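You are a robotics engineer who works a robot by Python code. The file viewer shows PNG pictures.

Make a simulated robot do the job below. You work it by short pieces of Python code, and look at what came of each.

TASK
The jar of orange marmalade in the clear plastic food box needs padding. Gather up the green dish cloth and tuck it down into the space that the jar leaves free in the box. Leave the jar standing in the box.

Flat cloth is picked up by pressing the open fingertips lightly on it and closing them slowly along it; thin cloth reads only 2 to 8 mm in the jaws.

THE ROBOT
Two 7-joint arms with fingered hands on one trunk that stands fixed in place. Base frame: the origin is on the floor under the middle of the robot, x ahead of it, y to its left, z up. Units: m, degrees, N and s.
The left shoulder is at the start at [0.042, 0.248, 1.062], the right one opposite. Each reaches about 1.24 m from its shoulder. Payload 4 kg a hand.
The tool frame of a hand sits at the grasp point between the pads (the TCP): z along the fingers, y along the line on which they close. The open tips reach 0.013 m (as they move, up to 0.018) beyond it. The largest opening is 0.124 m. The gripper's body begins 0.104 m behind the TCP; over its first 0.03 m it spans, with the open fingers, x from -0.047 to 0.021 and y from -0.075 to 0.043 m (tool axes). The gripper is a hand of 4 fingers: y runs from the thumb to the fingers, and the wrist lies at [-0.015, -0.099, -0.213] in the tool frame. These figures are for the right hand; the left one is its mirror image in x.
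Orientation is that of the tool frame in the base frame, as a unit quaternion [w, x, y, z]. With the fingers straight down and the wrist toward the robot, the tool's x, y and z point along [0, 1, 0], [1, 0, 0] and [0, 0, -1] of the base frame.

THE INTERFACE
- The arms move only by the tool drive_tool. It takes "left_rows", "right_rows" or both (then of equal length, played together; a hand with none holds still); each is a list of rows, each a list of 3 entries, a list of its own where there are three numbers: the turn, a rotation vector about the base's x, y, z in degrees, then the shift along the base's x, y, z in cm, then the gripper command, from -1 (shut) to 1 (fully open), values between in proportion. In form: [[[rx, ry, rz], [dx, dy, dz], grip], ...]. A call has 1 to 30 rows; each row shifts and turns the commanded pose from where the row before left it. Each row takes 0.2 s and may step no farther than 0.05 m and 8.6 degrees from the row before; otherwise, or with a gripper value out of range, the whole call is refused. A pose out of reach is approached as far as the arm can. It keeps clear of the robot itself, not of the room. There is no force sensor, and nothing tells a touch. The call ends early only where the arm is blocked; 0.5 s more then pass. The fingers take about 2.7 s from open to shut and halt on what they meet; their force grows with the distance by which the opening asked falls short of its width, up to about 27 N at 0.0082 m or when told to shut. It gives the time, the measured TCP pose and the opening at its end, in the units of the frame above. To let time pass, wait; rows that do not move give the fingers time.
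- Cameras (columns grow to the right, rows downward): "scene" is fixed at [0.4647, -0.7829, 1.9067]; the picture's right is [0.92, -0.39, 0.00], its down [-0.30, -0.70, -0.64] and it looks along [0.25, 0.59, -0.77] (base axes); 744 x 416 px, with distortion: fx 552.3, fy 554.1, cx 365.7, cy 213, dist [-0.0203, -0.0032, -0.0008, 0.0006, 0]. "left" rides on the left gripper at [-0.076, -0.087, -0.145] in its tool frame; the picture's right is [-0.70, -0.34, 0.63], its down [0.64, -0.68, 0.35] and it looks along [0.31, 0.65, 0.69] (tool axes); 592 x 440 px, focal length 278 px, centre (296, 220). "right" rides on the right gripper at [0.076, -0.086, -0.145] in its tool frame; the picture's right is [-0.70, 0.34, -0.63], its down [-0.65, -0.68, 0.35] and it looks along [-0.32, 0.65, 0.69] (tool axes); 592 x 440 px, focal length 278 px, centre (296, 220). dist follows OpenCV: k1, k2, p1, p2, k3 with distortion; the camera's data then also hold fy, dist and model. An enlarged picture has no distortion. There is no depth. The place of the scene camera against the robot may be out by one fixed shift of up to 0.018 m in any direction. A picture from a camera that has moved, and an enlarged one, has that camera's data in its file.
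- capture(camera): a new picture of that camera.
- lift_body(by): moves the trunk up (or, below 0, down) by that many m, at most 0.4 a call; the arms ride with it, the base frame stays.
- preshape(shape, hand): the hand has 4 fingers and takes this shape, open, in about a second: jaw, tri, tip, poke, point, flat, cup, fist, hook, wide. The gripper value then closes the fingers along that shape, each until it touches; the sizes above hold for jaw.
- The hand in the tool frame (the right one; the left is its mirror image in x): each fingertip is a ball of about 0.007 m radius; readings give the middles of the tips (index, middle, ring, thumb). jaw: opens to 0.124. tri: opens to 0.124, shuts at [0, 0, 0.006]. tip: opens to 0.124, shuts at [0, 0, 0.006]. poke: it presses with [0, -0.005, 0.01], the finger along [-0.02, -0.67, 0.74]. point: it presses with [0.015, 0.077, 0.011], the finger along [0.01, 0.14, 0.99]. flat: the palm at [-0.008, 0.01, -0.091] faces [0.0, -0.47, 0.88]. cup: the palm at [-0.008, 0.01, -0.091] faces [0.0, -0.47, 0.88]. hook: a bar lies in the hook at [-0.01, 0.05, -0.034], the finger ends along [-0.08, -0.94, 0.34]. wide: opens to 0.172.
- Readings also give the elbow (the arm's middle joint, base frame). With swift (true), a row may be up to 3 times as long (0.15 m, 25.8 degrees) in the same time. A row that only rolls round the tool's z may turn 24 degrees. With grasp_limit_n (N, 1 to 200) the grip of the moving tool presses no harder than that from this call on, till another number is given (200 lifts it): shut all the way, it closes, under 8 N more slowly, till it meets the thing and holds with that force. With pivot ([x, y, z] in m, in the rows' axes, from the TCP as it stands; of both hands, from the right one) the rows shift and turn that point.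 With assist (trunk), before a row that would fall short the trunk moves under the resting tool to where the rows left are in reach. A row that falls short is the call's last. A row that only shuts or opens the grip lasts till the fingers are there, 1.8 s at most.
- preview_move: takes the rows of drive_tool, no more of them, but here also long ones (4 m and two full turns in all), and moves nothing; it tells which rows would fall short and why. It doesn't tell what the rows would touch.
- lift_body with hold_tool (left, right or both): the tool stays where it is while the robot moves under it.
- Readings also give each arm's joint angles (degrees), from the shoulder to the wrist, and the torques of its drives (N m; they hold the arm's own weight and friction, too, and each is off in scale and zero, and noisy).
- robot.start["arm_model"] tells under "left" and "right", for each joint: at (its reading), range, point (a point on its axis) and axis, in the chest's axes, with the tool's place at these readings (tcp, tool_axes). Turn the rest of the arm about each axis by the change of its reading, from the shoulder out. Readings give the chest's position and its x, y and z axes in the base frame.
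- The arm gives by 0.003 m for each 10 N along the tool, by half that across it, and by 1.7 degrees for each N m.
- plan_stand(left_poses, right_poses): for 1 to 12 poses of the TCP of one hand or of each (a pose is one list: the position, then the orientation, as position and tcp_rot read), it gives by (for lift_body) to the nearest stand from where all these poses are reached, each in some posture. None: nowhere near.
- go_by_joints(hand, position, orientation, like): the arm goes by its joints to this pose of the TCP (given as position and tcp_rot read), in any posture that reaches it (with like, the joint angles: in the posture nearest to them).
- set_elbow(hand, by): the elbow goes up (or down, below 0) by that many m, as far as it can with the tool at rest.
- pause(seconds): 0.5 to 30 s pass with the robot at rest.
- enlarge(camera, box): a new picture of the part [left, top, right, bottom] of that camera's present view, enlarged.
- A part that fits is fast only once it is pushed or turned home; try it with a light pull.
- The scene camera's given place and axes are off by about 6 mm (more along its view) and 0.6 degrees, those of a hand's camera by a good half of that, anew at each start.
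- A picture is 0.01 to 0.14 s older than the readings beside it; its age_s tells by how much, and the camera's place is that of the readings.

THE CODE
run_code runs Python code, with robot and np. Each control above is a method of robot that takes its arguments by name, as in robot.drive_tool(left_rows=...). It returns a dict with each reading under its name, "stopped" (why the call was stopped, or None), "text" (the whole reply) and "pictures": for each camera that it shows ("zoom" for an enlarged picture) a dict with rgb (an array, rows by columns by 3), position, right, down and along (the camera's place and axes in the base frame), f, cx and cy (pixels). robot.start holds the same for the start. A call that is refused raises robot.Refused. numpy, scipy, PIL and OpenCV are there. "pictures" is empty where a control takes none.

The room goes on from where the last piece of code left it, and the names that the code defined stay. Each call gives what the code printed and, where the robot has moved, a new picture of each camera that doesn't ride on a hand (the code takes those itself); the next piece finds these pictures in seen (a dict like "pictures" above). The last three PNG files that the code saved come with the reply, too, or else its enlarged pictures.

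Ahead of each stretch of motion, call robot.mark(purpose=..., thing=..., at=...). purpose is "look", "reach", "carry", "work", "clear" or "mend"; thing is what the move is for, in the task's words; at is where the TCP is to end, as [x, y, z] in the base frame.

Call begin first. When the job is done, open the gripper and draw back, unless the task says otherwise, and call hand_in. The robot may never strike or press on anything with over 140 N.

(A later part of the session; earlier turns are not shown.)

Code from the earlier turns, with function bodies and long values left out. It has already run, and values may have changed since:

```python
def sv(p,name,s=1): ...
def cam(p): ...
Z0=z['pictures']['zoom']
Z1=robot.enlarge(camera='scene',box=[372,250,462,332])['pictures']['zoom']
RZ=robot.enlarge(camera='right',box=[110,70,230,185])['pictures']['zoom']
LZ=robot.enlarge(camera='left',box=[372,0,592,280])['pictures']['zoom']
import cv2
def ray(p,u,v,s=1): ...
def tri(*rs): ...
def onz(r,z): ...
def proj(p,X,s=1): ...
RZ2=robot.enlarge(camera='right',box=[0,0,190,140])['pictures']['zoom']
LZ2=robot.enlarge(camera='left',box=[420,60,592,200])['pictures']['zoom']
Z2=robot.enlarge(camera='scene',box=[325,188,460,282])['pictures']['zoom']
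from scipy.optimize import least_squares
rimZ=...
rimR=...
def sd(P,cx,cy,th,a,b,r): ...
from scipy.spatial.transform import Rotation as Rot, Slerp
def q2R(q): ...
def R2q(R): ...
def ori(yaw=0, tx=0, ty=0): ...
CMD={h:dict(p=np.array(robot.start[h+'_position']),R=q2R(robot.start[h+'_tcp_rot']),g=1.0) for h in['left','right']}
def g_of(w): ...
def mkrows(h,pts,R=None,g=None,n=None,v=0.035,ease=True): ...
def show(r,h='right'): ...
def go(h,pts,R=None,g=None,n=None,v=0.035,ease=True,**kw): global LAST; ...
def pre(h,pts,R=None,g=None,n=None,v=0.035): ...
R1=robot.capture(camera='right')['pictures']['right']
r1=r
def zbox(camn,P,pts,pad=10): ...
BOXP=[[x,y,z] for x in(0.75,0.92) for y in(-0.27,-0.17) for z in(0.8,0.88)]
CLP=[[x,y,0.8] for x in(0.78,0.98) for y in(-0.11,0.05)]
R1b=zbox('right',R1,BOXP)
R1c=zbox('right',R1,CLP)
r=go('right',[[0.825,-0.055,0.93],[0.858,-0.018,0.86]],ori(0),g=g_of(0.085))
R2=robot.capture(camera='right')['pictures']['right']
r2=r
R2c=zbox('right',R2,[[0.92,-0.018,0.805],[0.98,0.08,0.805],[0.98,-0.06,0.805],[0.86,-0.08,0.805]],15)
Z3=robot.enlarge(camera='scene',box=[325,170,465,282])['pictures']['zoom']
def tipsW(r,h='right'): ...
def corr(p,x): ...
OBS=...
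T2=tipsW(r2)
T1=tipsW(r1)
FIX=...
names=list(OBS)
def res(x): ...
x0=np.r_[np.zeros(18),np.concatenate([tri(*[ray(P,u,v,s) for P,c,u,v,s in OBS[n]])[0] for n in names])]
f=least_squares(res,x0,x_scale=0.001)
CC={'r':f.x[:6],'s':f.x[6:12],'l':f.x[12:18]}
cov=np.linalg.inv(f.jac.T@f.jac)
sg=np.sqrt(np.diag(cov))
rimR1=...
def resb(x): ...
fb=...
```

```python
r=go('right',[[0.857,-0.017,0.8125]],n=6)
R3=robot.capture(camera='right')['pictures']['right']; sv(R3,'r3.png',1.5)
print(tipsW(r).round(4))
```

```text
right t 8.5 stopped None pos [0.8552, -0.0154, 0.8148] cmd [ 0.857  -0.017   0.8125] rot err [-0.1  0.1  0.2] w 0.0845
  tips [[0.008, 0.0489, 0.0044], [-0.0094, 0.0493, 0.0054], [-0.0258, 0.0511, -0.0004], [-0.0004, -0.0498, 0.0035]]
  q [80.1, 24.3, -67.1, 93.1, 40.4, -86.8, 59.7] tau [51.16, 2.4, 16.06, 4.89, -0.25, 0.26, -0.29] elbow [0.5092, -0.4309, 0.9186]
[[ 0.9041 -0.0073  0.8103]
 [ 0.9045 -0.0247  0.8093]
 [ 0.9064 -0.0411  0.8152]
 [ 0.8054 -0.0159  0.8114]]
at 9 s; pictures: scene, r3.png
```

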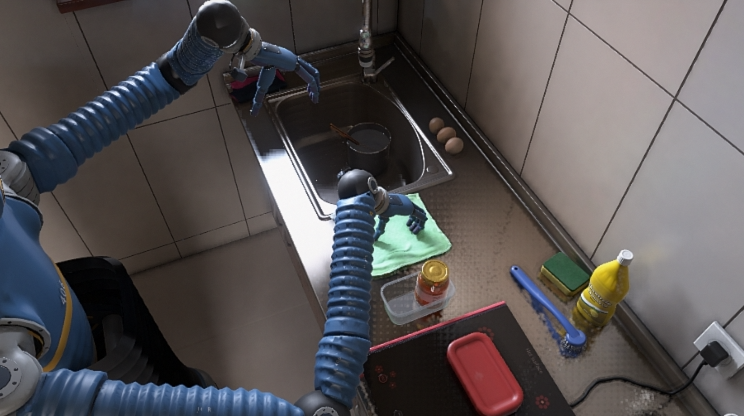

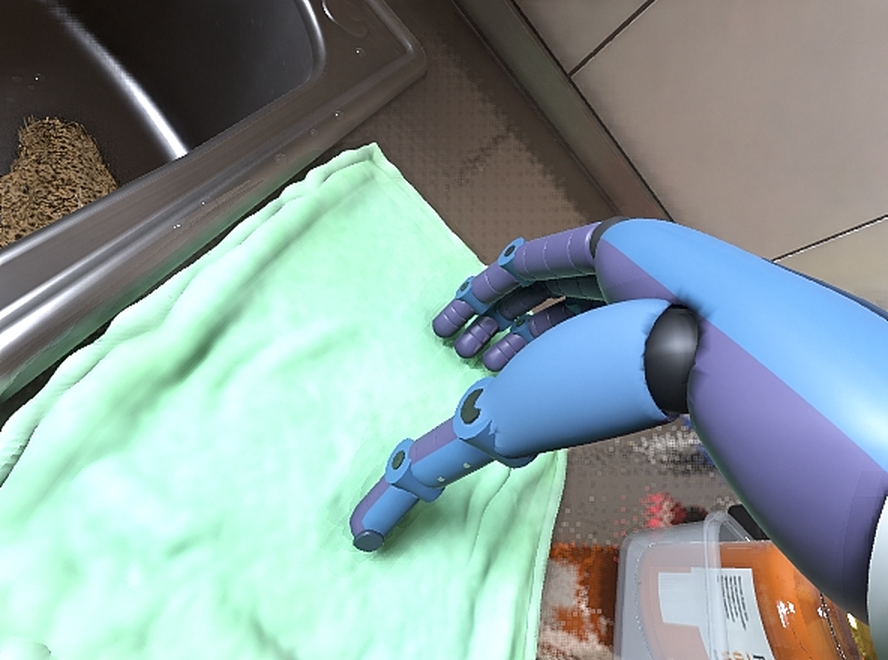

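```python
robot.mark(purpose='work',thing='green dish cloth',at=[0.857,-0.017,0.812])
r=go('right',[[0.857,-0.017,0.810]],n=2)
r=go('right',[[0.857,-0.017,0.810]],g=g_of(0.04),n=8,ease=False)
R4=robot.capture(camera='right')['pictures']['right']; sv(R4,'r4.png',1.5)
print(tipsW(r).round(4))
```

```text
right t 9.3 stopped None pos [0.8544, -0.0147, 0.815] cmd [ 0.857 -0.017  0.81 ] rot err [ 0.1 -0.2  0. ] w 0.0843
  tips [[0.008, 0.0489, 0.0044], [-0.0093, 0.0491, 0.0041], [-0.0258, 0.0511, -0.0004], [-0.0003, -0.0515, 0.0033]]
  q [79.9, 24.3, -67.2, 93.3, 40.0, -86.6, 59.8] tau [47.15, 1.77, 14.16, 4.89, -0.01, 0.02, -0.16] elbow [0.5082, -0.4338, 0.9192]
right t 13.1 stopped None pos [0.854, -0.0158, 0.8161] cmd [ 0.857 -0.017  0.81 ] rot err [0.1 0.2 0. ] w 0.0435
  tips [[0.008, 0.0272, 0.0047], [-0.0083, 0.0267, 0.0047], [-0.0257, 0.0284, 0.0], [0.0003, -0.0308, 0.0067]]
  q [80.1, 24.2, -67.0, 92.9, 40.6, -86.9, 59.5] tau [46.58, 1.41, 13.79, 3.83, -0.24, 0.13, -0.33] elbow [0.5109, -0.4288, 0.9172]
[[ 0.8812 -0.0078  0.8113]
 [ 0.8807 -0.0241  0.8113]
 [ 0.8824 -0.0415  0.8159]
 [ 0.8232 -0.0155  0.8095]]
at 14 s; pictures: scene, r4.png
```

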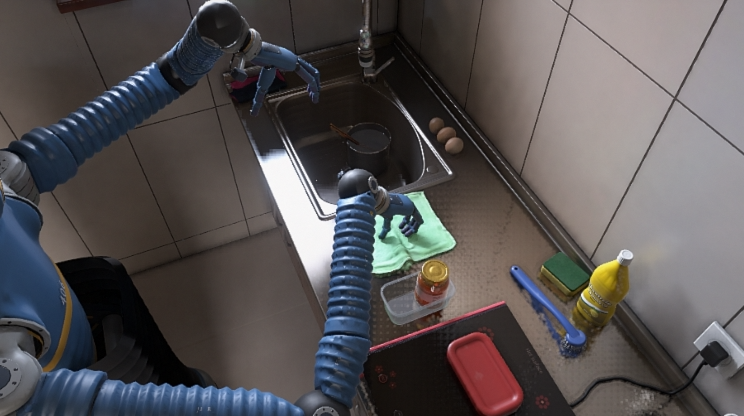

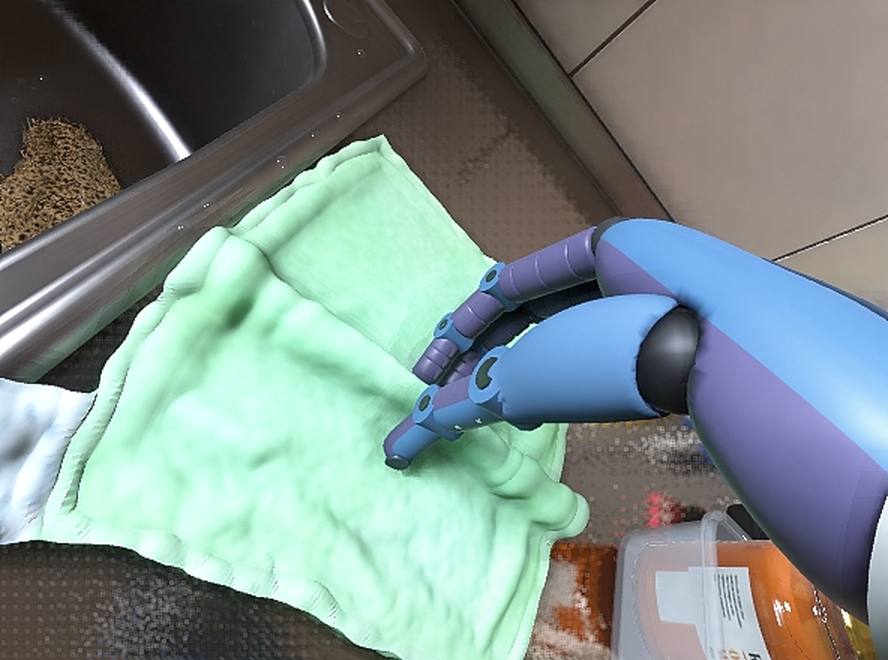

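```python
r=go('right',[[0.857,-0.017,0.8115]],g=-1,n=7,ease=False)
R5=robot.capture(camera='right')['pictures']['right']; sv(R5,'r5.png',1.5)
Z5=robot.enlarge(camera='scene',box=[335,170,475,292])['pictures']['zoom']; sv(Z5,'z5.png',1.5)
print(tipsW(r).round(4))
```

```text
right t 49.2 stopped None pos [0.8544, -0.0159, 0.8165] cmd [ 0.857  -0.017   0.8115] rot err [0.  0.2 0. ] w 0.0406
  tips [[0.0075, 0.0268, 0.0052], [-0.0083, 0.0267, 0.0047], [-0.0257, 0.0284, 0.0], [-0.0002, -0.0279, 0.0061]]
  q [80.1, 24.2, -67.0, 93.0, 40.6, -86.9, 59.5] tau [45.56, 1.36, 13.47, 4.88, 0.07, 0.03, -0.38] elbow [0.5109, -0.4288, 0.9172]
[[ 0.8812 -0.0084  0.8112]
 [ 0.8811 -0.0242  0.8117]
 [ 0.8828 -0.0416  0.8164]
 [ 0.8265 -0.0161  0.8105]]
at 49 s; pictures: scene, r5.png, z5.png
```

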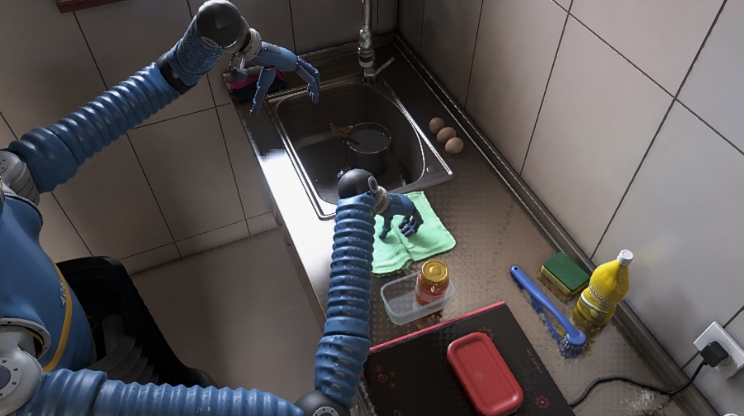

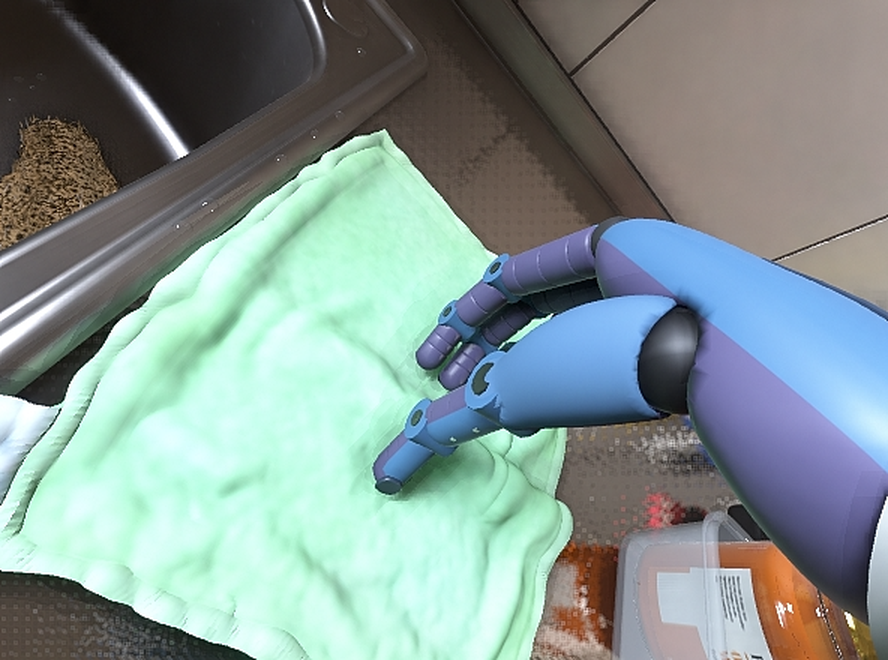

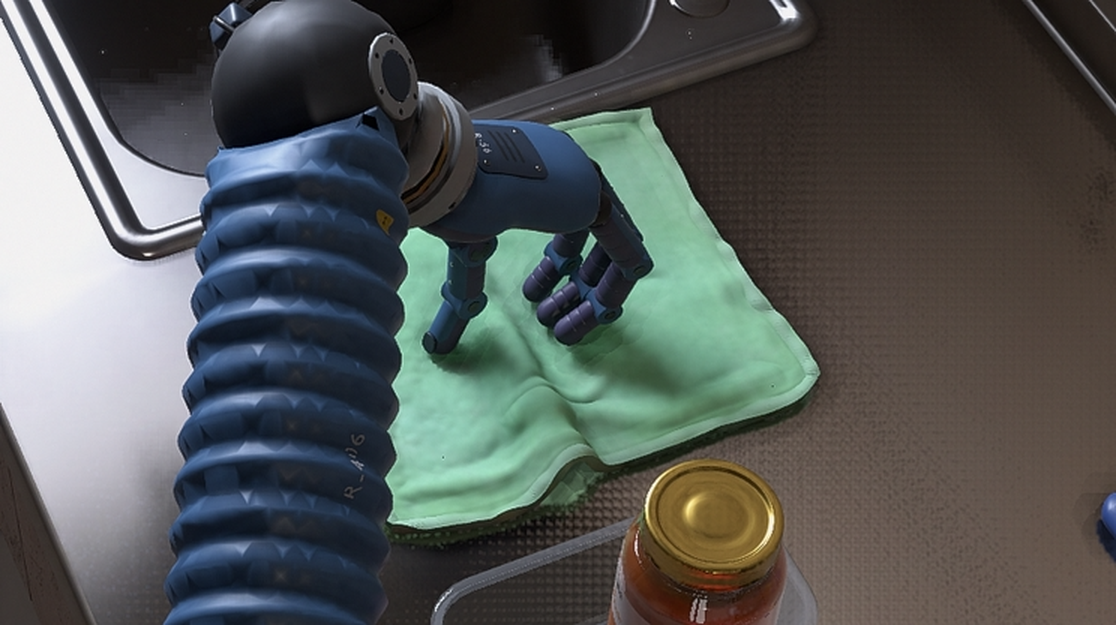

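```python
print(r['text'])
c=robot.capture(camera='right');print(c['text']);R6=c['pictures']['right']; sv(R6,'r6.png',1.5)
print(proj(corr(R6,CC['r']),tipsW(r),1.5))
```

```text
t: 49.2
left_position: [0.671, 0.183, 1.1317]
left_tcp_rot: [-0.001, 0.707, 0.707, -0.001]
left_width: 0.1238
left_shape: jaw
left_fingertips: [[-0.0077, 0.0698, 0.0053], [0.0093, 0.0687, 0.0059], [0.0259, 0.0702, 0.0001], [-0.0003, -0.0686, 0.001]]
left_joint angles: [91.6, 37.9, -43.8, 115.1, 63.1, -115.6, 56.8]
left_joint torques: [39.0, 0.28, 13.5, -1.65, -0.92, 0.84, -0.1]
left_elbow: [0.4682, 0.5515, 1.0367]
right_position: [0.8544, -0.0159, 0.8165]
right_tcp_rot: [-0.001, 0.707, 0.707, -0.001]
right_width: 0.0406
right_shape: jaw
right_fingertips: [[0.0075, 0.0268, 0.0052], [-0.0083, 0.0267, 0.0047], [-0.0257, 0.0284, 0.0], [-0.0002, -0.0279, 0.0061]]
right_joint angles: [80.1, 24.2, -67.0, 93.0, 40.6, -86.9, 59.5]
right_joint torques: [45.56, 1.36, 13.47, 4.88, 0.07, 0.03, -0.38]
right_elbow: [0.5109, -0.4288, 0.9172]
right joints allow a turn about the tool's z of: [120.0, -210.0]
trunk travel left (down, up): [-0.225, 0.253]
chest position: [0.0088, 0.0019, 1.0658]
chest axes: [[0.9874, -0.0002, -0.1581], [0.0, 1.0, -0.001], [0.1581, 0.001, 0.9874]]
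taken
[[431.21089729 359.2510633 ]
 [454.34289634 379.14320584]
 [485.42048979 395.295332  ]
 [394.69455049 470.26030926]]
at 49 s; pictures: r6.png
```

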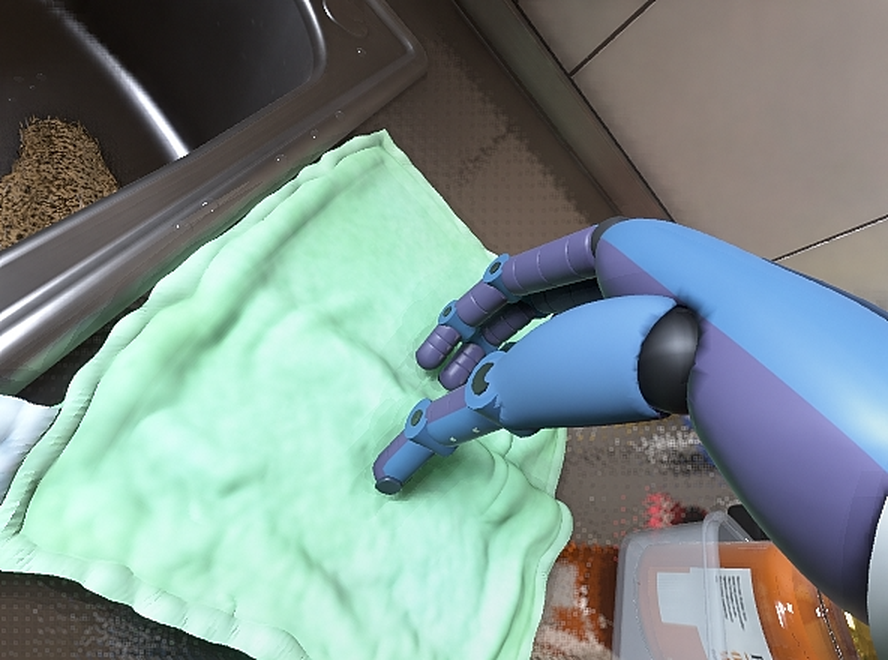

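```python
r=robot.drive_tool(right_rows=[[[0,0,0],[0,0,0.2],-1],[[0,0,0],[0,0,0],-1]]);CMD['right']['p']=CMD['right']['p']+[0,0,0.002];show(r)
R6=robot.capture(camera='right')['pictures']['right']; sv(R6,'r6.png',1.5)
print(tipsW(r).round(4))
```

```text
right t 49.9 stopped None pos [0.8553, -0.0154, 0.8165] cmd [ 0.857  -0.017   0.8135] rot err [0. 0. 0.] w 0.0398
  tips [[0.0075, 0.0268, 0.0052], [-0.0083, 0.0267, 0.0047], [-0.0257, 0.0284, 0.0], [-0.0002, -0.0279, 0.0061]]
  q [80.1, 24.3, -67.0, 93.1, 40.5, -87.0, 59.5] tau [48.56, 0.94, 15.26, 4.87, -0.55, 0.26, -0.18] elbow [0.5095, -0.4301, 0.917]
[[ 0.8821 -0.0079  0.8113]
 [ 0.882  -0.0237  0.8118]
 [ 0.8837 -0.0411  0.8165]
 [ 0.8274 -0.0156  0.8104]]
at 50 s; pictures: scene, r6.png
```

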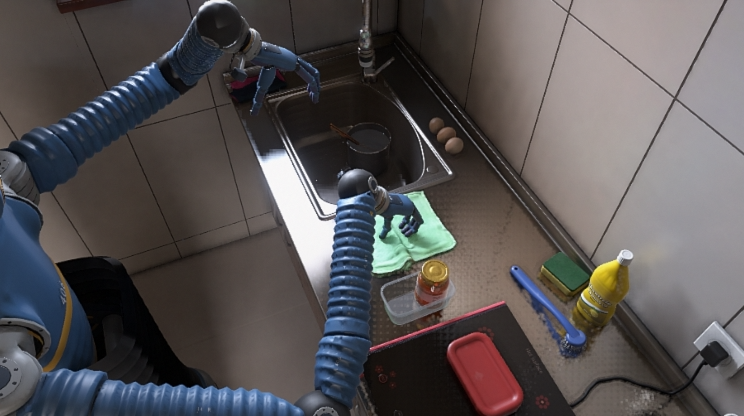

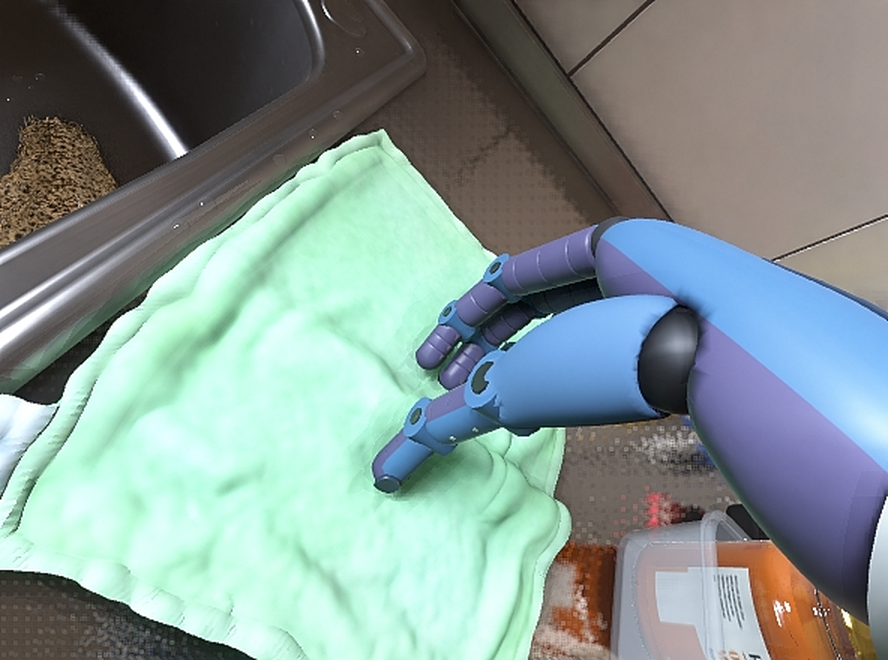

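```python
robot.mark(purpose='mend',thing='green dish cloth',at=[0.857,-0.017,0.815])
r=go('right',[[0.858,-0.017,0.821]],n=2,ease=False)
r=go('right',[[0.858,-0.017,0.821]],g=g_of(0.075),n=1,ease=False)
r=go('right',[[0.858,-0.017,0.8135]],R=ori(0,0,0.5),n=3)
R6=robot.capture(camera='right')['pictures']['right']; sv(R6,'r6.png',1.5)
print(tipsW(r).round(4))
```

```text
right t 50.7 stopped None pos [0.8552, -0.0138, 0.8223] cmd [ 0.858 -0.017  0.821] rot err [-0.1 -0.1  0. ] w 0.0401
  tips [[0.0075, 0.0268, 0.0052], [-0.0083, 0.0267, 0.0047], [-0.0257, 0.0284, 0.0], [-0.0002, -0.0279, 0.0061]]
  q [80.4, 24.1, -66.7, 93.0, 40.6, -87.3, 59.3] tau [51.53, 2.78, 18.25, 5.8, -0.61, 0.61, -0.27] elbow [0.5088, -0.4285, 0.9231]
right t 52.0 stopped None pos [0.8553, -0.0139, 0.8221] cmd [ 0.858 -0.017  0.821] rot err [-0.1 -0.1  0. ] w 0.0728
  tips [[0.0079, 0.045, 0.0052], [-0.009, 0.0447, 0.0047], [-0.0252, 0.0456, 0.0006], [-0.0001, -0.0438, 0.0048]]
  q [80.4, 24.1, -66.8, 93.0, 40.6, -87.3, 59.4] tau [53.1, 0.97, 17.52, 5.07, -0.57, 0.43, -0.32] elbow [0.5088, -0.4285, 0.9231]
right t 52.9 stopped None pos [0.8563, -0.0156, 0.8148] cmd [ 0.858  -0.017   0.8135] rot err [ 0.2 -0.  -0. ] w 0.0729
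  tips [[0.0079, 0.045, 0.0052], [-0.009, 0.0447, 0.0047], [-0.0255, 0.0462, 0.0001], [-0.0001, -0.0438, 0.0048]]
  q [79.9, 24.1, -66.7, 92.7, 40.7, -87.0, 59.2] tau [50.04, 1.56, 16.52, 5.0, -0.26, 0.06, -0.26] elbow [0.5115, -0.4275, 0.9166]
[[ 0.9013 -0.0077  0.8092]
 [ 0.901  -0.0246  0.8097]
 [ 0.9025 -0.0411  0.8142]
 [ 0.8125 -0.0157  0.8104]]
at 53 s; pictures: scene, r6.png
```

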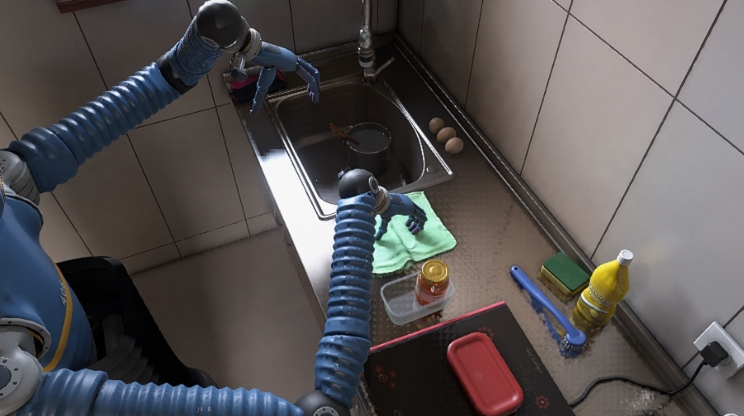

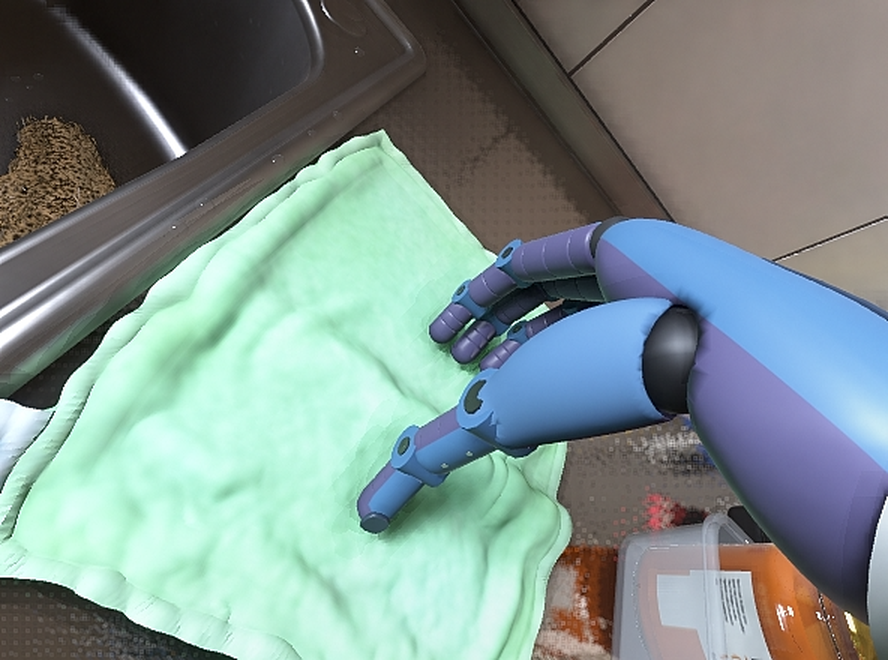

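```python
robot.mark(purpose='work',thing='green dish cloth',at=[0.857,-0.017,0.815])
r=robot.drive_tool(right_rows=[[[0,0,0],[0,0,0],-1],[[0,0,0],[0,0,0],-1]]);CMD['right']['g']=-1;show(r)
R7=robot.capture(camera='right')['pictures']['right']; sv(R7,'r7.png',1.5)
Z5=robot.enlarge(camera='scene',box=[335,170,475,292])['pictures']['zoom']; sv(Z5,'z5.png',1.5)
print(tipsW(r).round(4))
```

```text
right t 53.8 stopped None pos [0.856, -0.0156, 0.8152] cmd [ 0.858  -0.017   0.8135] rot err [ 0.1  0.1 -0. ] w 0.0535
  tips [[0.0076, 0.0342, 0.0044], [-0.0094, 0.0348, 0.0046], [-0.0254, 0.0355, -0.0002], [0.0002, -0.0342, 0.0059]]
  q [80.0, 24.1, -66.7, 92.6, 40.8, -87.0, 59.1] tau [49.38, 1.37, 15.9, 4.08, -0.36, 0.2, -0.27] elbow [0.5081, -0.4307, 0.9174]
[[ 0.8902 -0.008   0.8105]
 [ 0.8908 -0.025   0.8102]
 [ 0.8915 -0.041   0.815 ]
 [ 0.8217 -0.0154  0.8096]]
at 56 s; pictures: scene, r7.png, z5.png
```

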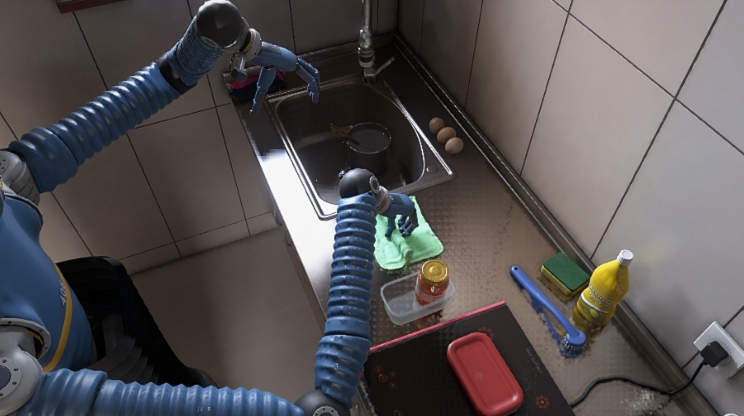

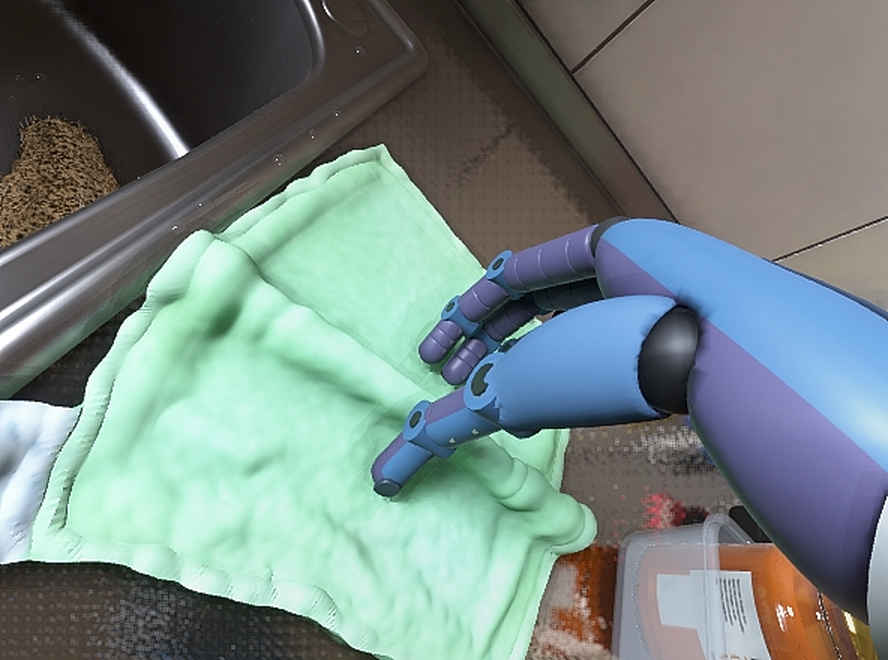

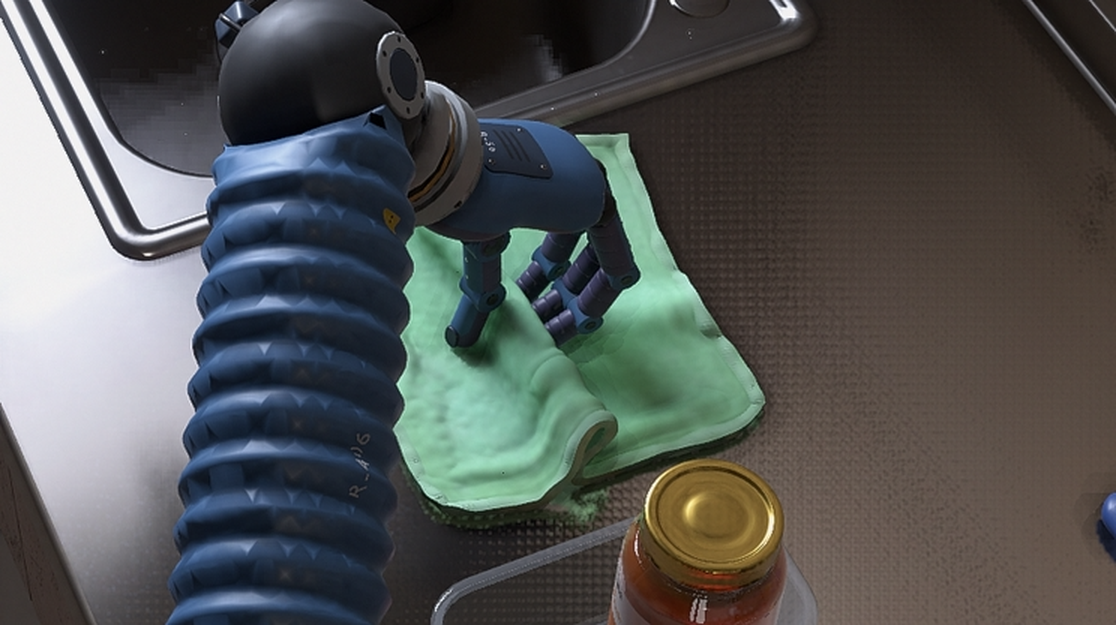

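```python
r=robot.pause(seconds=1.0);show(r)
R7=robot.capture(camera='right')['pictures']['right']; sv(R7,'r7.png',1.5)
Z5=robot.enlarge(camera='scene',box=[335,170,475,292])['pictures']['zoom']; sv(Z5,'z5.png',1.5)
print(tipsW(r).round(4))
```

```text
right t 57.3 stopped None pos [0.8566, -0.0158, 0.8177] cmd [ 0.858  -0.017   0.8135] rot err [ 0.2 -0.  -0. ] w 0.0
  tips [[0.0079, 0.0039, 0.0053], [-0.0048, 0.0029, 0.0071], [-0.0252, -0.0005, 0.0008], [0.001, -0.0117, 0.0068]]
  q [80.0, 24.0, -66.7, 92.6, 40.8, -87.1, 59.1] tau [49.35, 1.11, 14.85, 5.0, -0.17, 0.27, -0.22] elbow [0.5081, -0.4307, 0.9174]
[[ 0.8605 -0.0079  0.8124]
 [ 0.8594 -0.0206  0.8106]
 [ 0.8561 -0.041   0.8168]
 [ 0.8448 -0.0148  0.811 ]]
at 57 s; pictures: scene, r7.png, z5.png
```

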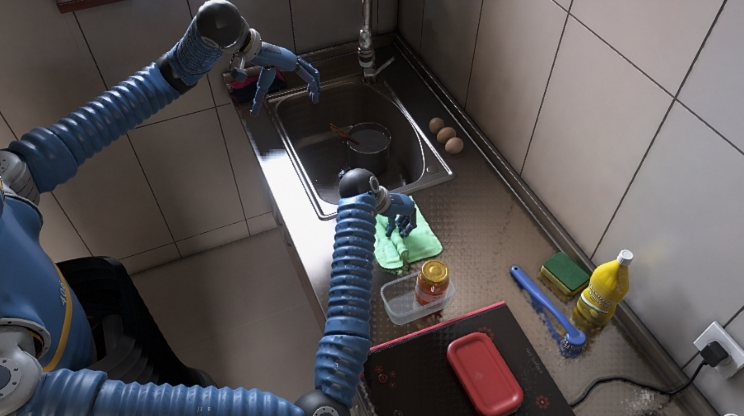

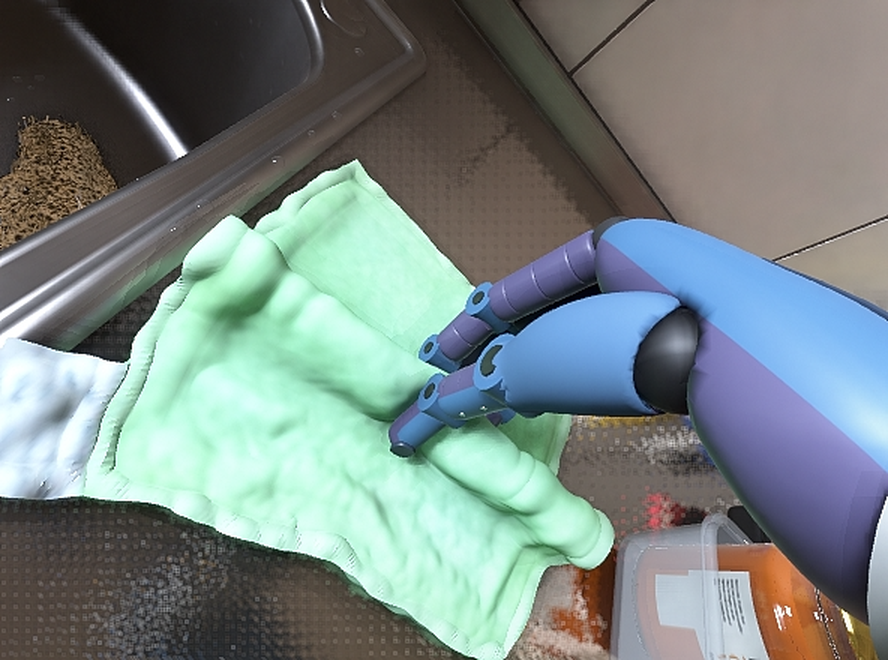

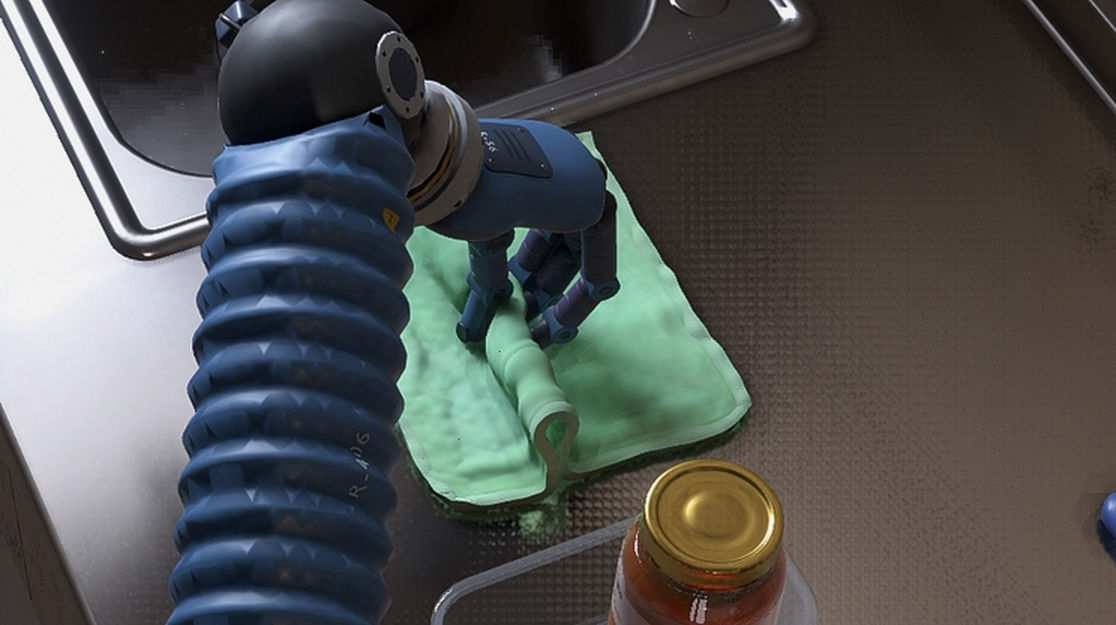

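```python
robot.mark(purpose='carry',thing='green dish cloth',at=[0.783,-0.221,0.86])
r=go('right',[[0.85,-0.02,0.89],[0.815,-0.05,0.98]],R=ori(0),v=0.025)
r=robot.pause(seconds=0.5);show(r)
R8=robot.capture(camera='right')['pictures']['right']; sv(R8,'r8.png',1.5)
Z8=robot.enlarge(camera='scene',box=[315,140,485,330])['pictures']['zoom']; sv(Z8,'z8.png',1.5)
L8=robot.capture(camera='left')['pictures']['left']; sv(L8,'l8.png',1.5)
```

```text
right t 59.8 stopped None pos [0.8127, -0.0487, 0.9794] cmd [ 0.815 -0.05   0.98 ] rot err [-0.2  0.   0.1] w 0.0
  tips [[0.0081, 0.0037, 0.0061], [-0.0058, 0.0028, 0.0076], [-0.0252, -0.0005, 0.0008], [0.001, -0.0117, 0.0068]]
  q [88.9, 27.1, -61.1, 99.4, 49.8, -98.1, 58.4] tau [51.37, 2.5, 17.84, 3.34, -0.54, 0.29, -0.32] elbow [0.5137, -0.4584, 0.9962]
right t 60.6 stopped None pos [0.8144, -0.0491, 0.98] cmd [ 0.815 -0.05   0.98 ] rot err [-0.2  0.   0. ] w 0.0
  tips [[0.0081, 0.0037, 0.0061], [-0.0058, 0.0028, 0.0076], [-0.0252, -0.0005, 0.0008], [0.001, -0.0117, 0.0068]]
  q [88.9, 27.2, -61.1, 99.4, 49.8, -98.2, 58.4] tau [52.29, 1.54, 17.68, 3.21, -0.48, 0.51, -0.35] elbow [0.5137, -0.4584, 0.9962]
at 62 s; pictures: scene, r8.png, z8.png, l8.png
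```

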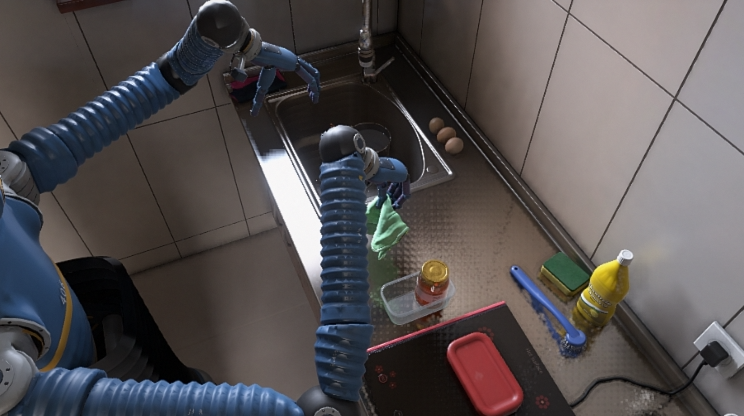

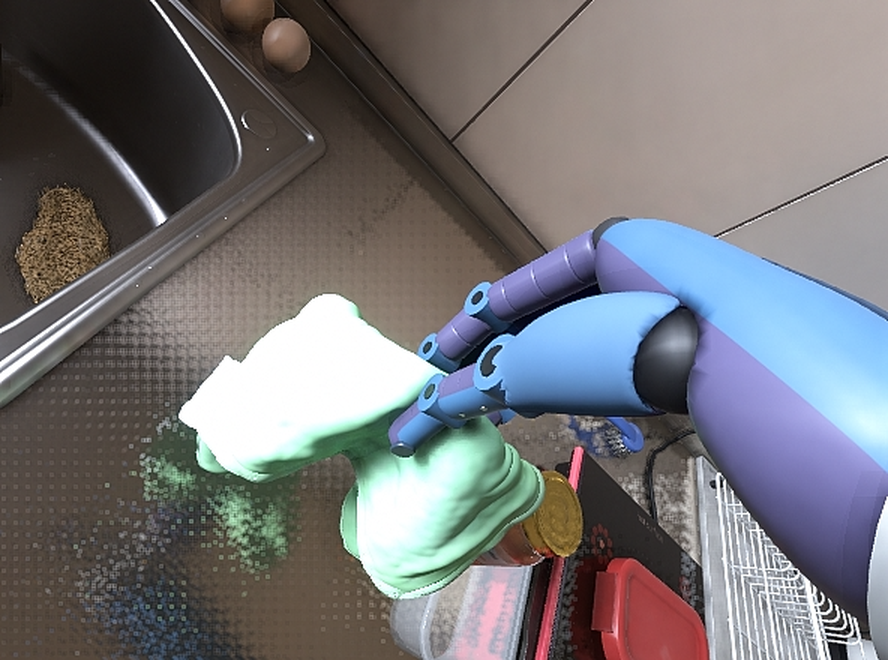

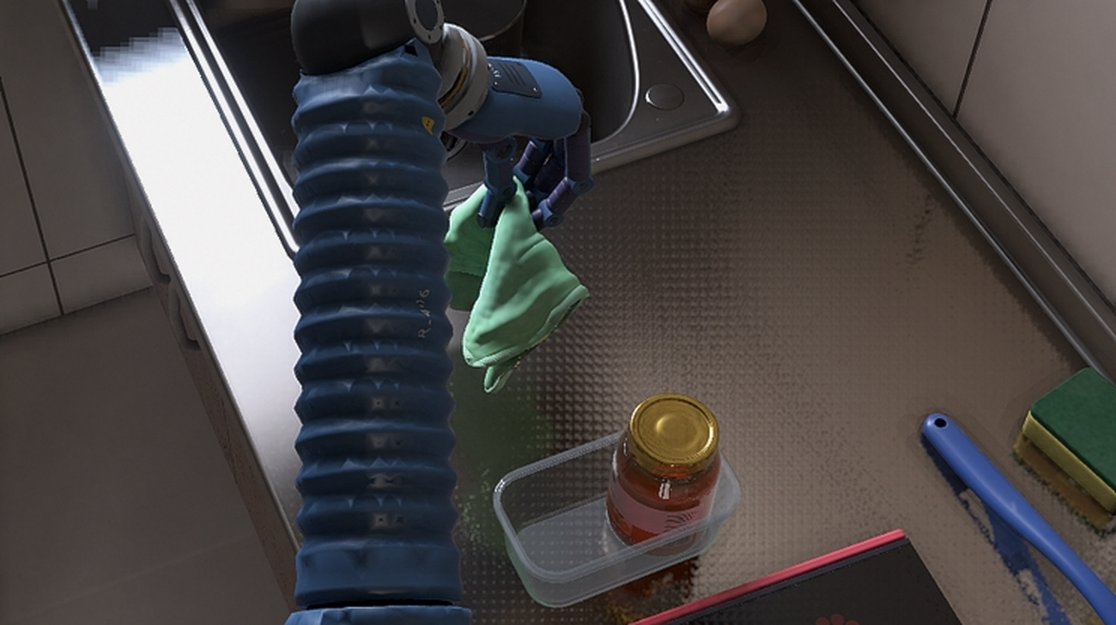

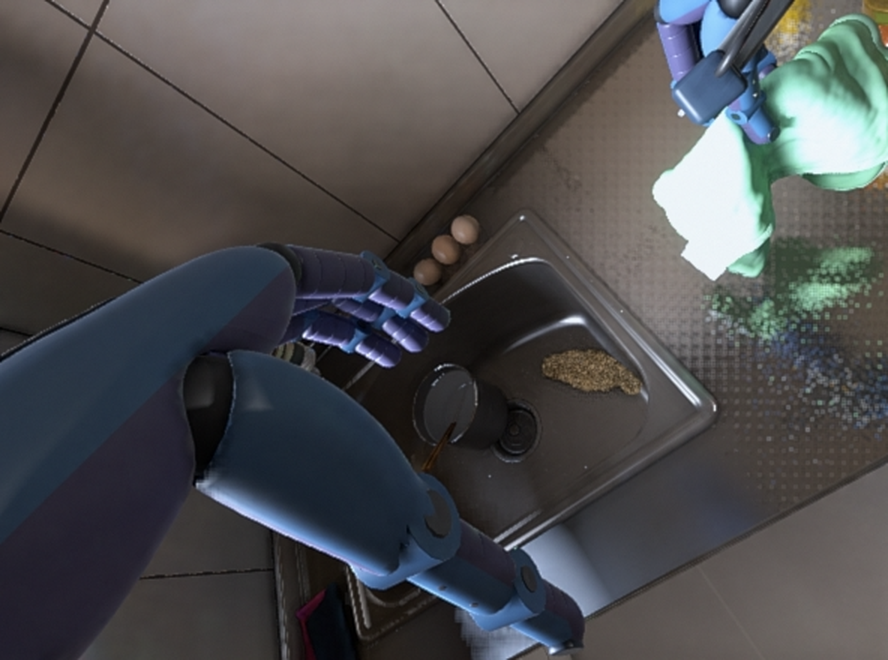

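```python
Z9=robot.enlarge(camera='scene',box=[350,185,430,265])['pictures']['zoom']; sv(Z9,'z9.png',1.5)
R9=robot.enlarge(camera='right',box=[100,180,380,410])['pictures']['zoom']; sv(R9,'r9.png',1.5)
L9=robot.enlarge(camera='left',box=[410,0,592,200])['pictures']['zoom']; sv(L9,'l9.png',1.5)
r8=r
```

```text
at 62 s; pictures: z9.png, r9.png, l9.png
```

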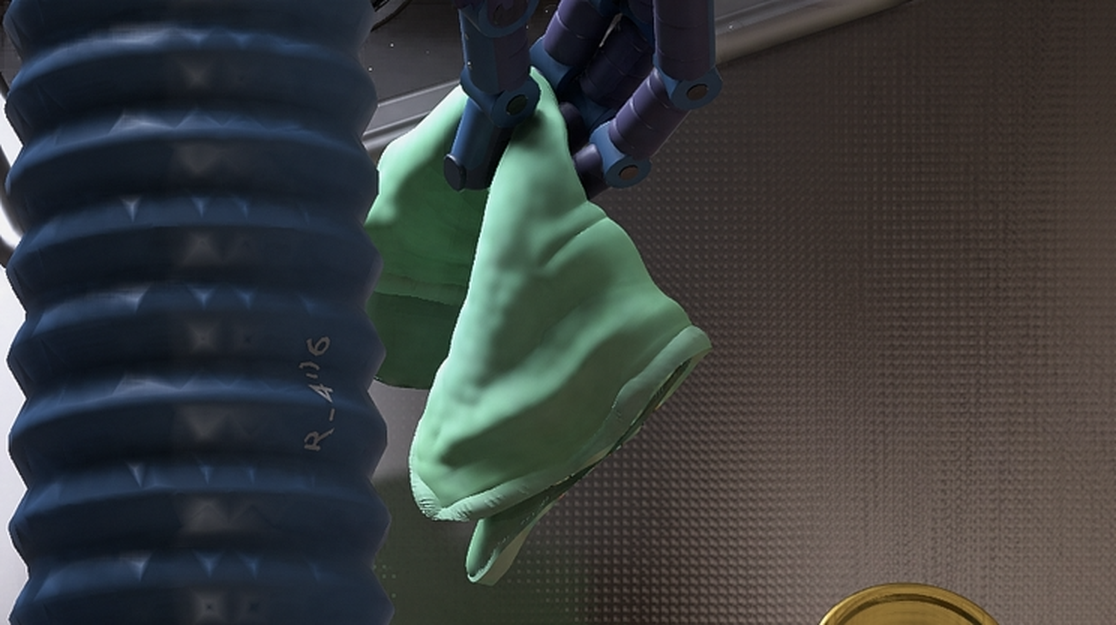

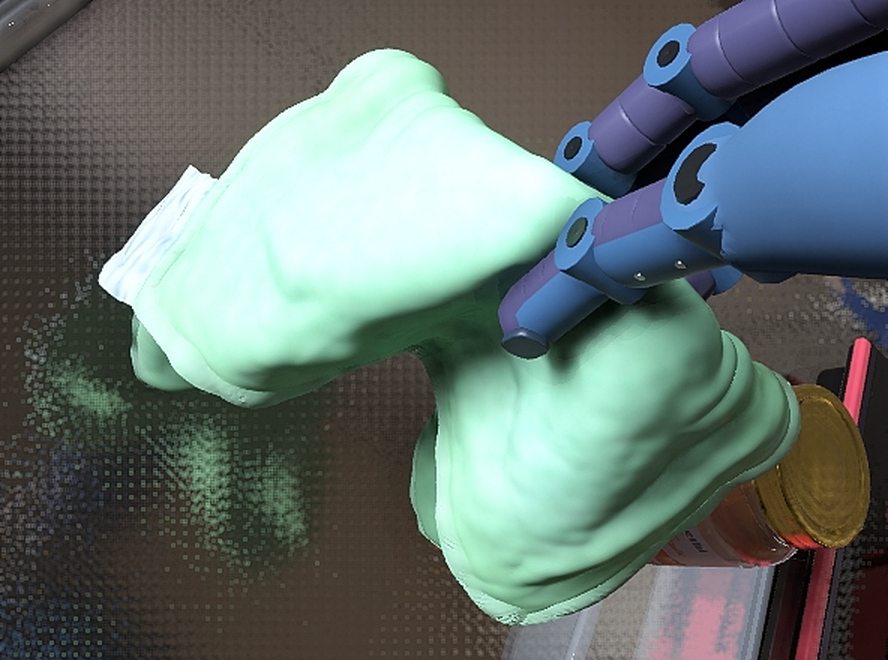

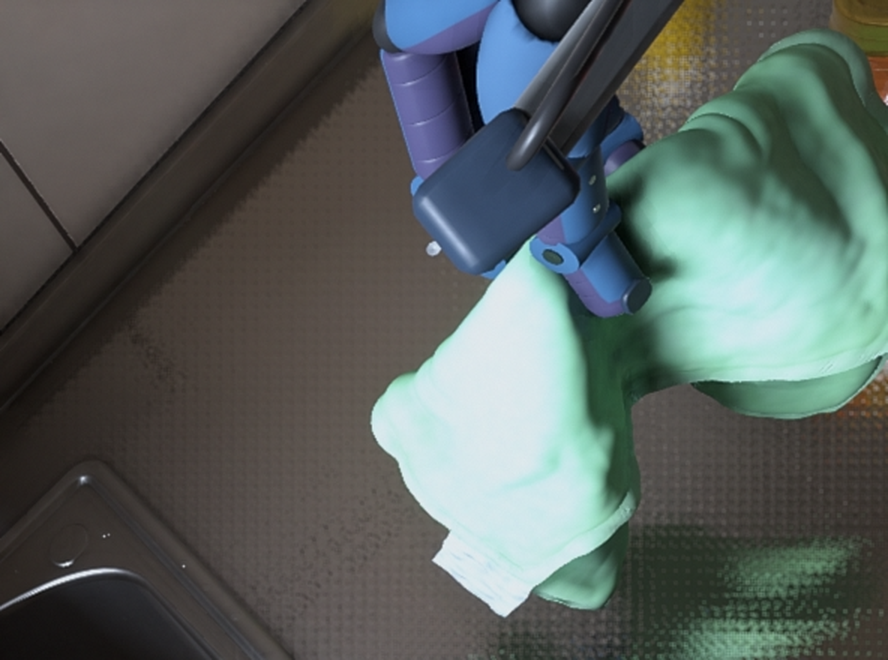

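```python
def cr(P,c,u,v,s=1.5): return ray(corr(P,CC[c]),u,v,s)
tcp=np.array(r8['right_position'])
for n,o in {'ridge -y end':[(Z9,'s',706,345),(R9,'r',795,425),(L9,'l',835,35)],'near corner -y':[(Z9,'s',440,515),(R9,'r',510,620)],'far corner -y':[(Z9,'s',480,582),(L9,'l',820,412)],
 'ridge +y':[(R9,'r',385,50),(L9,'l',375,415)],'tag1':[(R9,'r',191,167),(L9,'l',433,560)],'tag2':[(R9,'r',99,280),(L9,'l',503,617)],'near +y':[(R9,'r',245,405),(L9,'l',636,500)],'far +y':[(R9,'r',150,385),(L9,'l',597,608)]}.items():
    X,e=tri(*[cr(*a) for a in o]);print(n,(X-tcp).round(3),e)
import matplotlib; matplotlib.use('Agg'); import matplotlib.pyplot as plt
def gmask(P):
    a=P['rgb'].astype(int);r_,g_,b_=a[...,0],a[...,1],a[...,2]
    return ((g_>r_+12)&(g_>b_+4)&(g_>45))|((g_>215)&(r_>190))
G=np.stack(np.meshgrid(np.arange(-.1,.1,.003),np.arange(-.13,.13,.003),np.arange(-.17,.05,.003),indexing='ij'),-1).reshape(-1,3)
ok=np.ones(len(G),bool)
for P,c in[(Z9,'s'),(R9,'r'),(L9,'l')]:
    m=cv2.morphologyEx(gmask(P).astype(np.uint8),cv2.MORPH_OPEN,np.ones((5,5)))
    if c=='s': m[:,:252]=1
    uv=proj(corr(P,CC[c]),G+tcp).round().astype(int);H,W=m.shape
    ins=(uv[:,0]>=0)&(uv[:,0]<W)&(uv[:,1]>=0)&(uv[:,1]<H)
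    v=np.zeros(len(G),bool);v[ins]=m[uv[ins,1],uv[ins,0]]>0
    if c=='l': v|=(uv[:,0]>=W)&(uv[:,0]<W+40)
    ok&=v
V=G[ok];fig,ax=plt.subplots(1,3,figsize=(15,6))
for a,(i,j,k) in zip(ax,[(0,1,2),(1,2,0),(0,2,1)]):
    a.scatter(V[:,i],V[:,j],c=V[:,k],s=6);a.set_aspect('equal');a.grid();a.set_xlabel('xyz'[i]);a.set_ylabel('xyz'[j])
plt.savefig('carve.png',dpi=70)
```

```text
ridge -y end [ 0.01  -0.09  -0.006] [0.006, 0.0011, 0.0062]
near corner -y [-0.054 -0.066 -0.073] [0.0003, 0.0003]
far corner -y [-0.035 -0.055 -0.13 ] [0.0006, 0.0006]
ridge +y [ 0.037  0.06  -0.037] [0.0012, 0.0012]
tag1 [ 0.008  0.076 -0.106] [0.001, 0.001]
tag2 [-0.028  0.073 -0.118] [0.0003, 0.0003]
near +y [-0.047  0.028 -0.067] [0.0021, 0.0021]
far +y [-0.038  0.042 -0.146] [0.0004, 0.0004]
Traceback (most recent call last):
  File "code19", line 7, in <module>
    import matplotlib; matplotlib.use('Agg'); import matplotlib.pyplot as plt
    ^^^^^^^^^^^^^^^^^
ModuleNotFoundError: No module named 'matplotlib'
at 62 s; pictures: none, as the robot has not moved
```

```python
pre('right',[[0.775,-0.11,1.015],[0.765,-0.195,1.015]],ori(100))
pre('right',[[0.775,-0.11,1.015],[0.83,-0.195,0.98]],ori(100))
pre('right',[[0.775,-0.11,1.015],[0.78,-0.23,0.83]],ori(95))
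# hand joints for clearance
Rt=q2R(r8['right_tcp_rot'])
for n,o in {'thumb IP':[(R9,'r',577,232),(L9,'l',554,257)],'thumb nail':[(R9,'r',524,343),(L9,'l',636,296),(Z9,'s',455,172)],'index DIP':[(R9,'r',572,148),(Z9,'s',545,55)],'ring DIP':[(R9,'r',722,283),(Z9,'s',627,172)]}.items():
    X,e=tri(*[cr(*a) for a in o]);print(n,Rt.inv().apply(X-tcp).round(3),e)
def onx(rr,xt):
    o,d=rr;o=Rt.inv().apply(o-tcp);d=Rt.inv().apply(d);return (o+d*(xt-o[0])/d[0]).round(3)
print('ring DIP',onx(cr(Z9,'s',627,172),-0.034),'ring PIP',onx(cr(Z9,'s',696,92),-0.035),'ring MCP',onx(cr(Z8,'s',582,118),-0.035))
print('index DIP',onx(cr(R9,'r',572,148),0.017),'PIP',onx(cr(R9,'r',668,54),0.019),'MCP',onx(cr(R8,'r',600,235),0.017),'thumb IP',onx(cr(R9,'r',577,232),0.011),'thumb MP',onx(cr(R9,'r',693,175),0.014))
```

```text
every row is in reach
right fingertips at the last pose, as now bent (base frame): [[0.755, -0.191, 1.01], [0.769, -0.189, 1.009], [0.788, -0.189, 1.016], [0.765, -0.205, 1.009]]
every row is in reach
right fingertips at the last pose, as now bent (base frame): [[0.82, -0.191, 0.975], [0.834, -0.189, 0.974], [0.853, -0.189, 0.981], [0.83, -0.205, 0.974]]
every row is in reach
right fingertips at the last pose, as now bent (base frame): [[0.77, -0.225, 0.825], [0.784, -0.225, 0.824], [0.803, -0.226, 0.831], [0.779, -0.24, 0.824]]
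thumb IP [-0.011  0.025  0.025] [0.0012, 0.0012]
thumb nail [-0.001 -0.021  0.007] [0.0019, 0.0016, 0.0005]
index DIP [ 0.018  0.016 -0.01 ] [0.0017, 0.0017]
ring DIP [-0.034  0.016 -0.011] [0.0001, 0.0001]
ring DIP [-0.034  0.016 -0.011] ring PIP [-0.035  0.035 -0.037] ring MCP [-0.035  0.031 -0.104]
index DIP [ 0.017  0.02  -0.007] PIP [ 0.019  0.035 -0.036] MCP [ 0.017  0.034 -0.093] thumb IP [ 0.011 -0.004 -0.016] thumb MP [ 0.014 -0.005 -0.054]
at 62 s; pictures: scene
```

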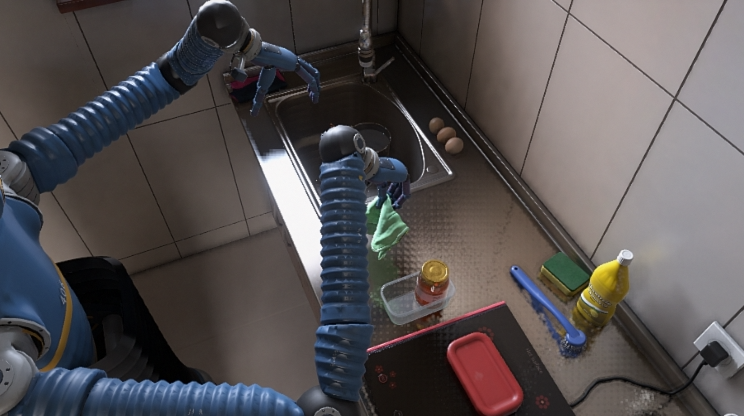

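```python
robot.mark(purpose='carry',thing='green dish cloth',at=[0.783,-0.221,0.86])
r=go('right',[[0.775,-0.11,1.012],[0.76,-0.195,1.008]],ori(100))
def look(tag,box=[340,215,480,335],left=False):
    global RR,ZZ,LL
    ZZ=robot.enlarge(camera='scene',box=box)['pictures']['zoom']; sv(ZZ,f'z{tag}.png',1.5)
    RR=robot.capture(camera='right')['pictures']['right']; sv(RR,f'r{tag}.png',1.5)
    if left: LL=robot.enlarge(camera='left',box=[452,0,592,140])['pictures']['zoom']; sv(LL,f'l{tag}.png',1.5)
look(10,left=True)
```

```text
right t 67.0 stopped None pos [0.7572, -0.1936, 1.0088] cmd [ 0.76  -0.195  1.008] rot err [ 0.3  0.3 -0.5] w 0.0
  tips [[0.0095, 0.0038, 0.0054], [-0.0063, 0.0019, 0.0053], [-0.0252, -0.0005, 0.0008], [0.0026, -0.0115, 0.006]]
  q [83.4, 37.2, -46.1, 89.8, 105.7, -99.0, -44.8] tau [48.81, 5.49, 16.51, 4.76, 0.57, 0.47, -0.33] elbow [0.4633, -0.5411, 0.9701]
at 68 s; pictures: scene, z10.png, r10.png, l10.png
```

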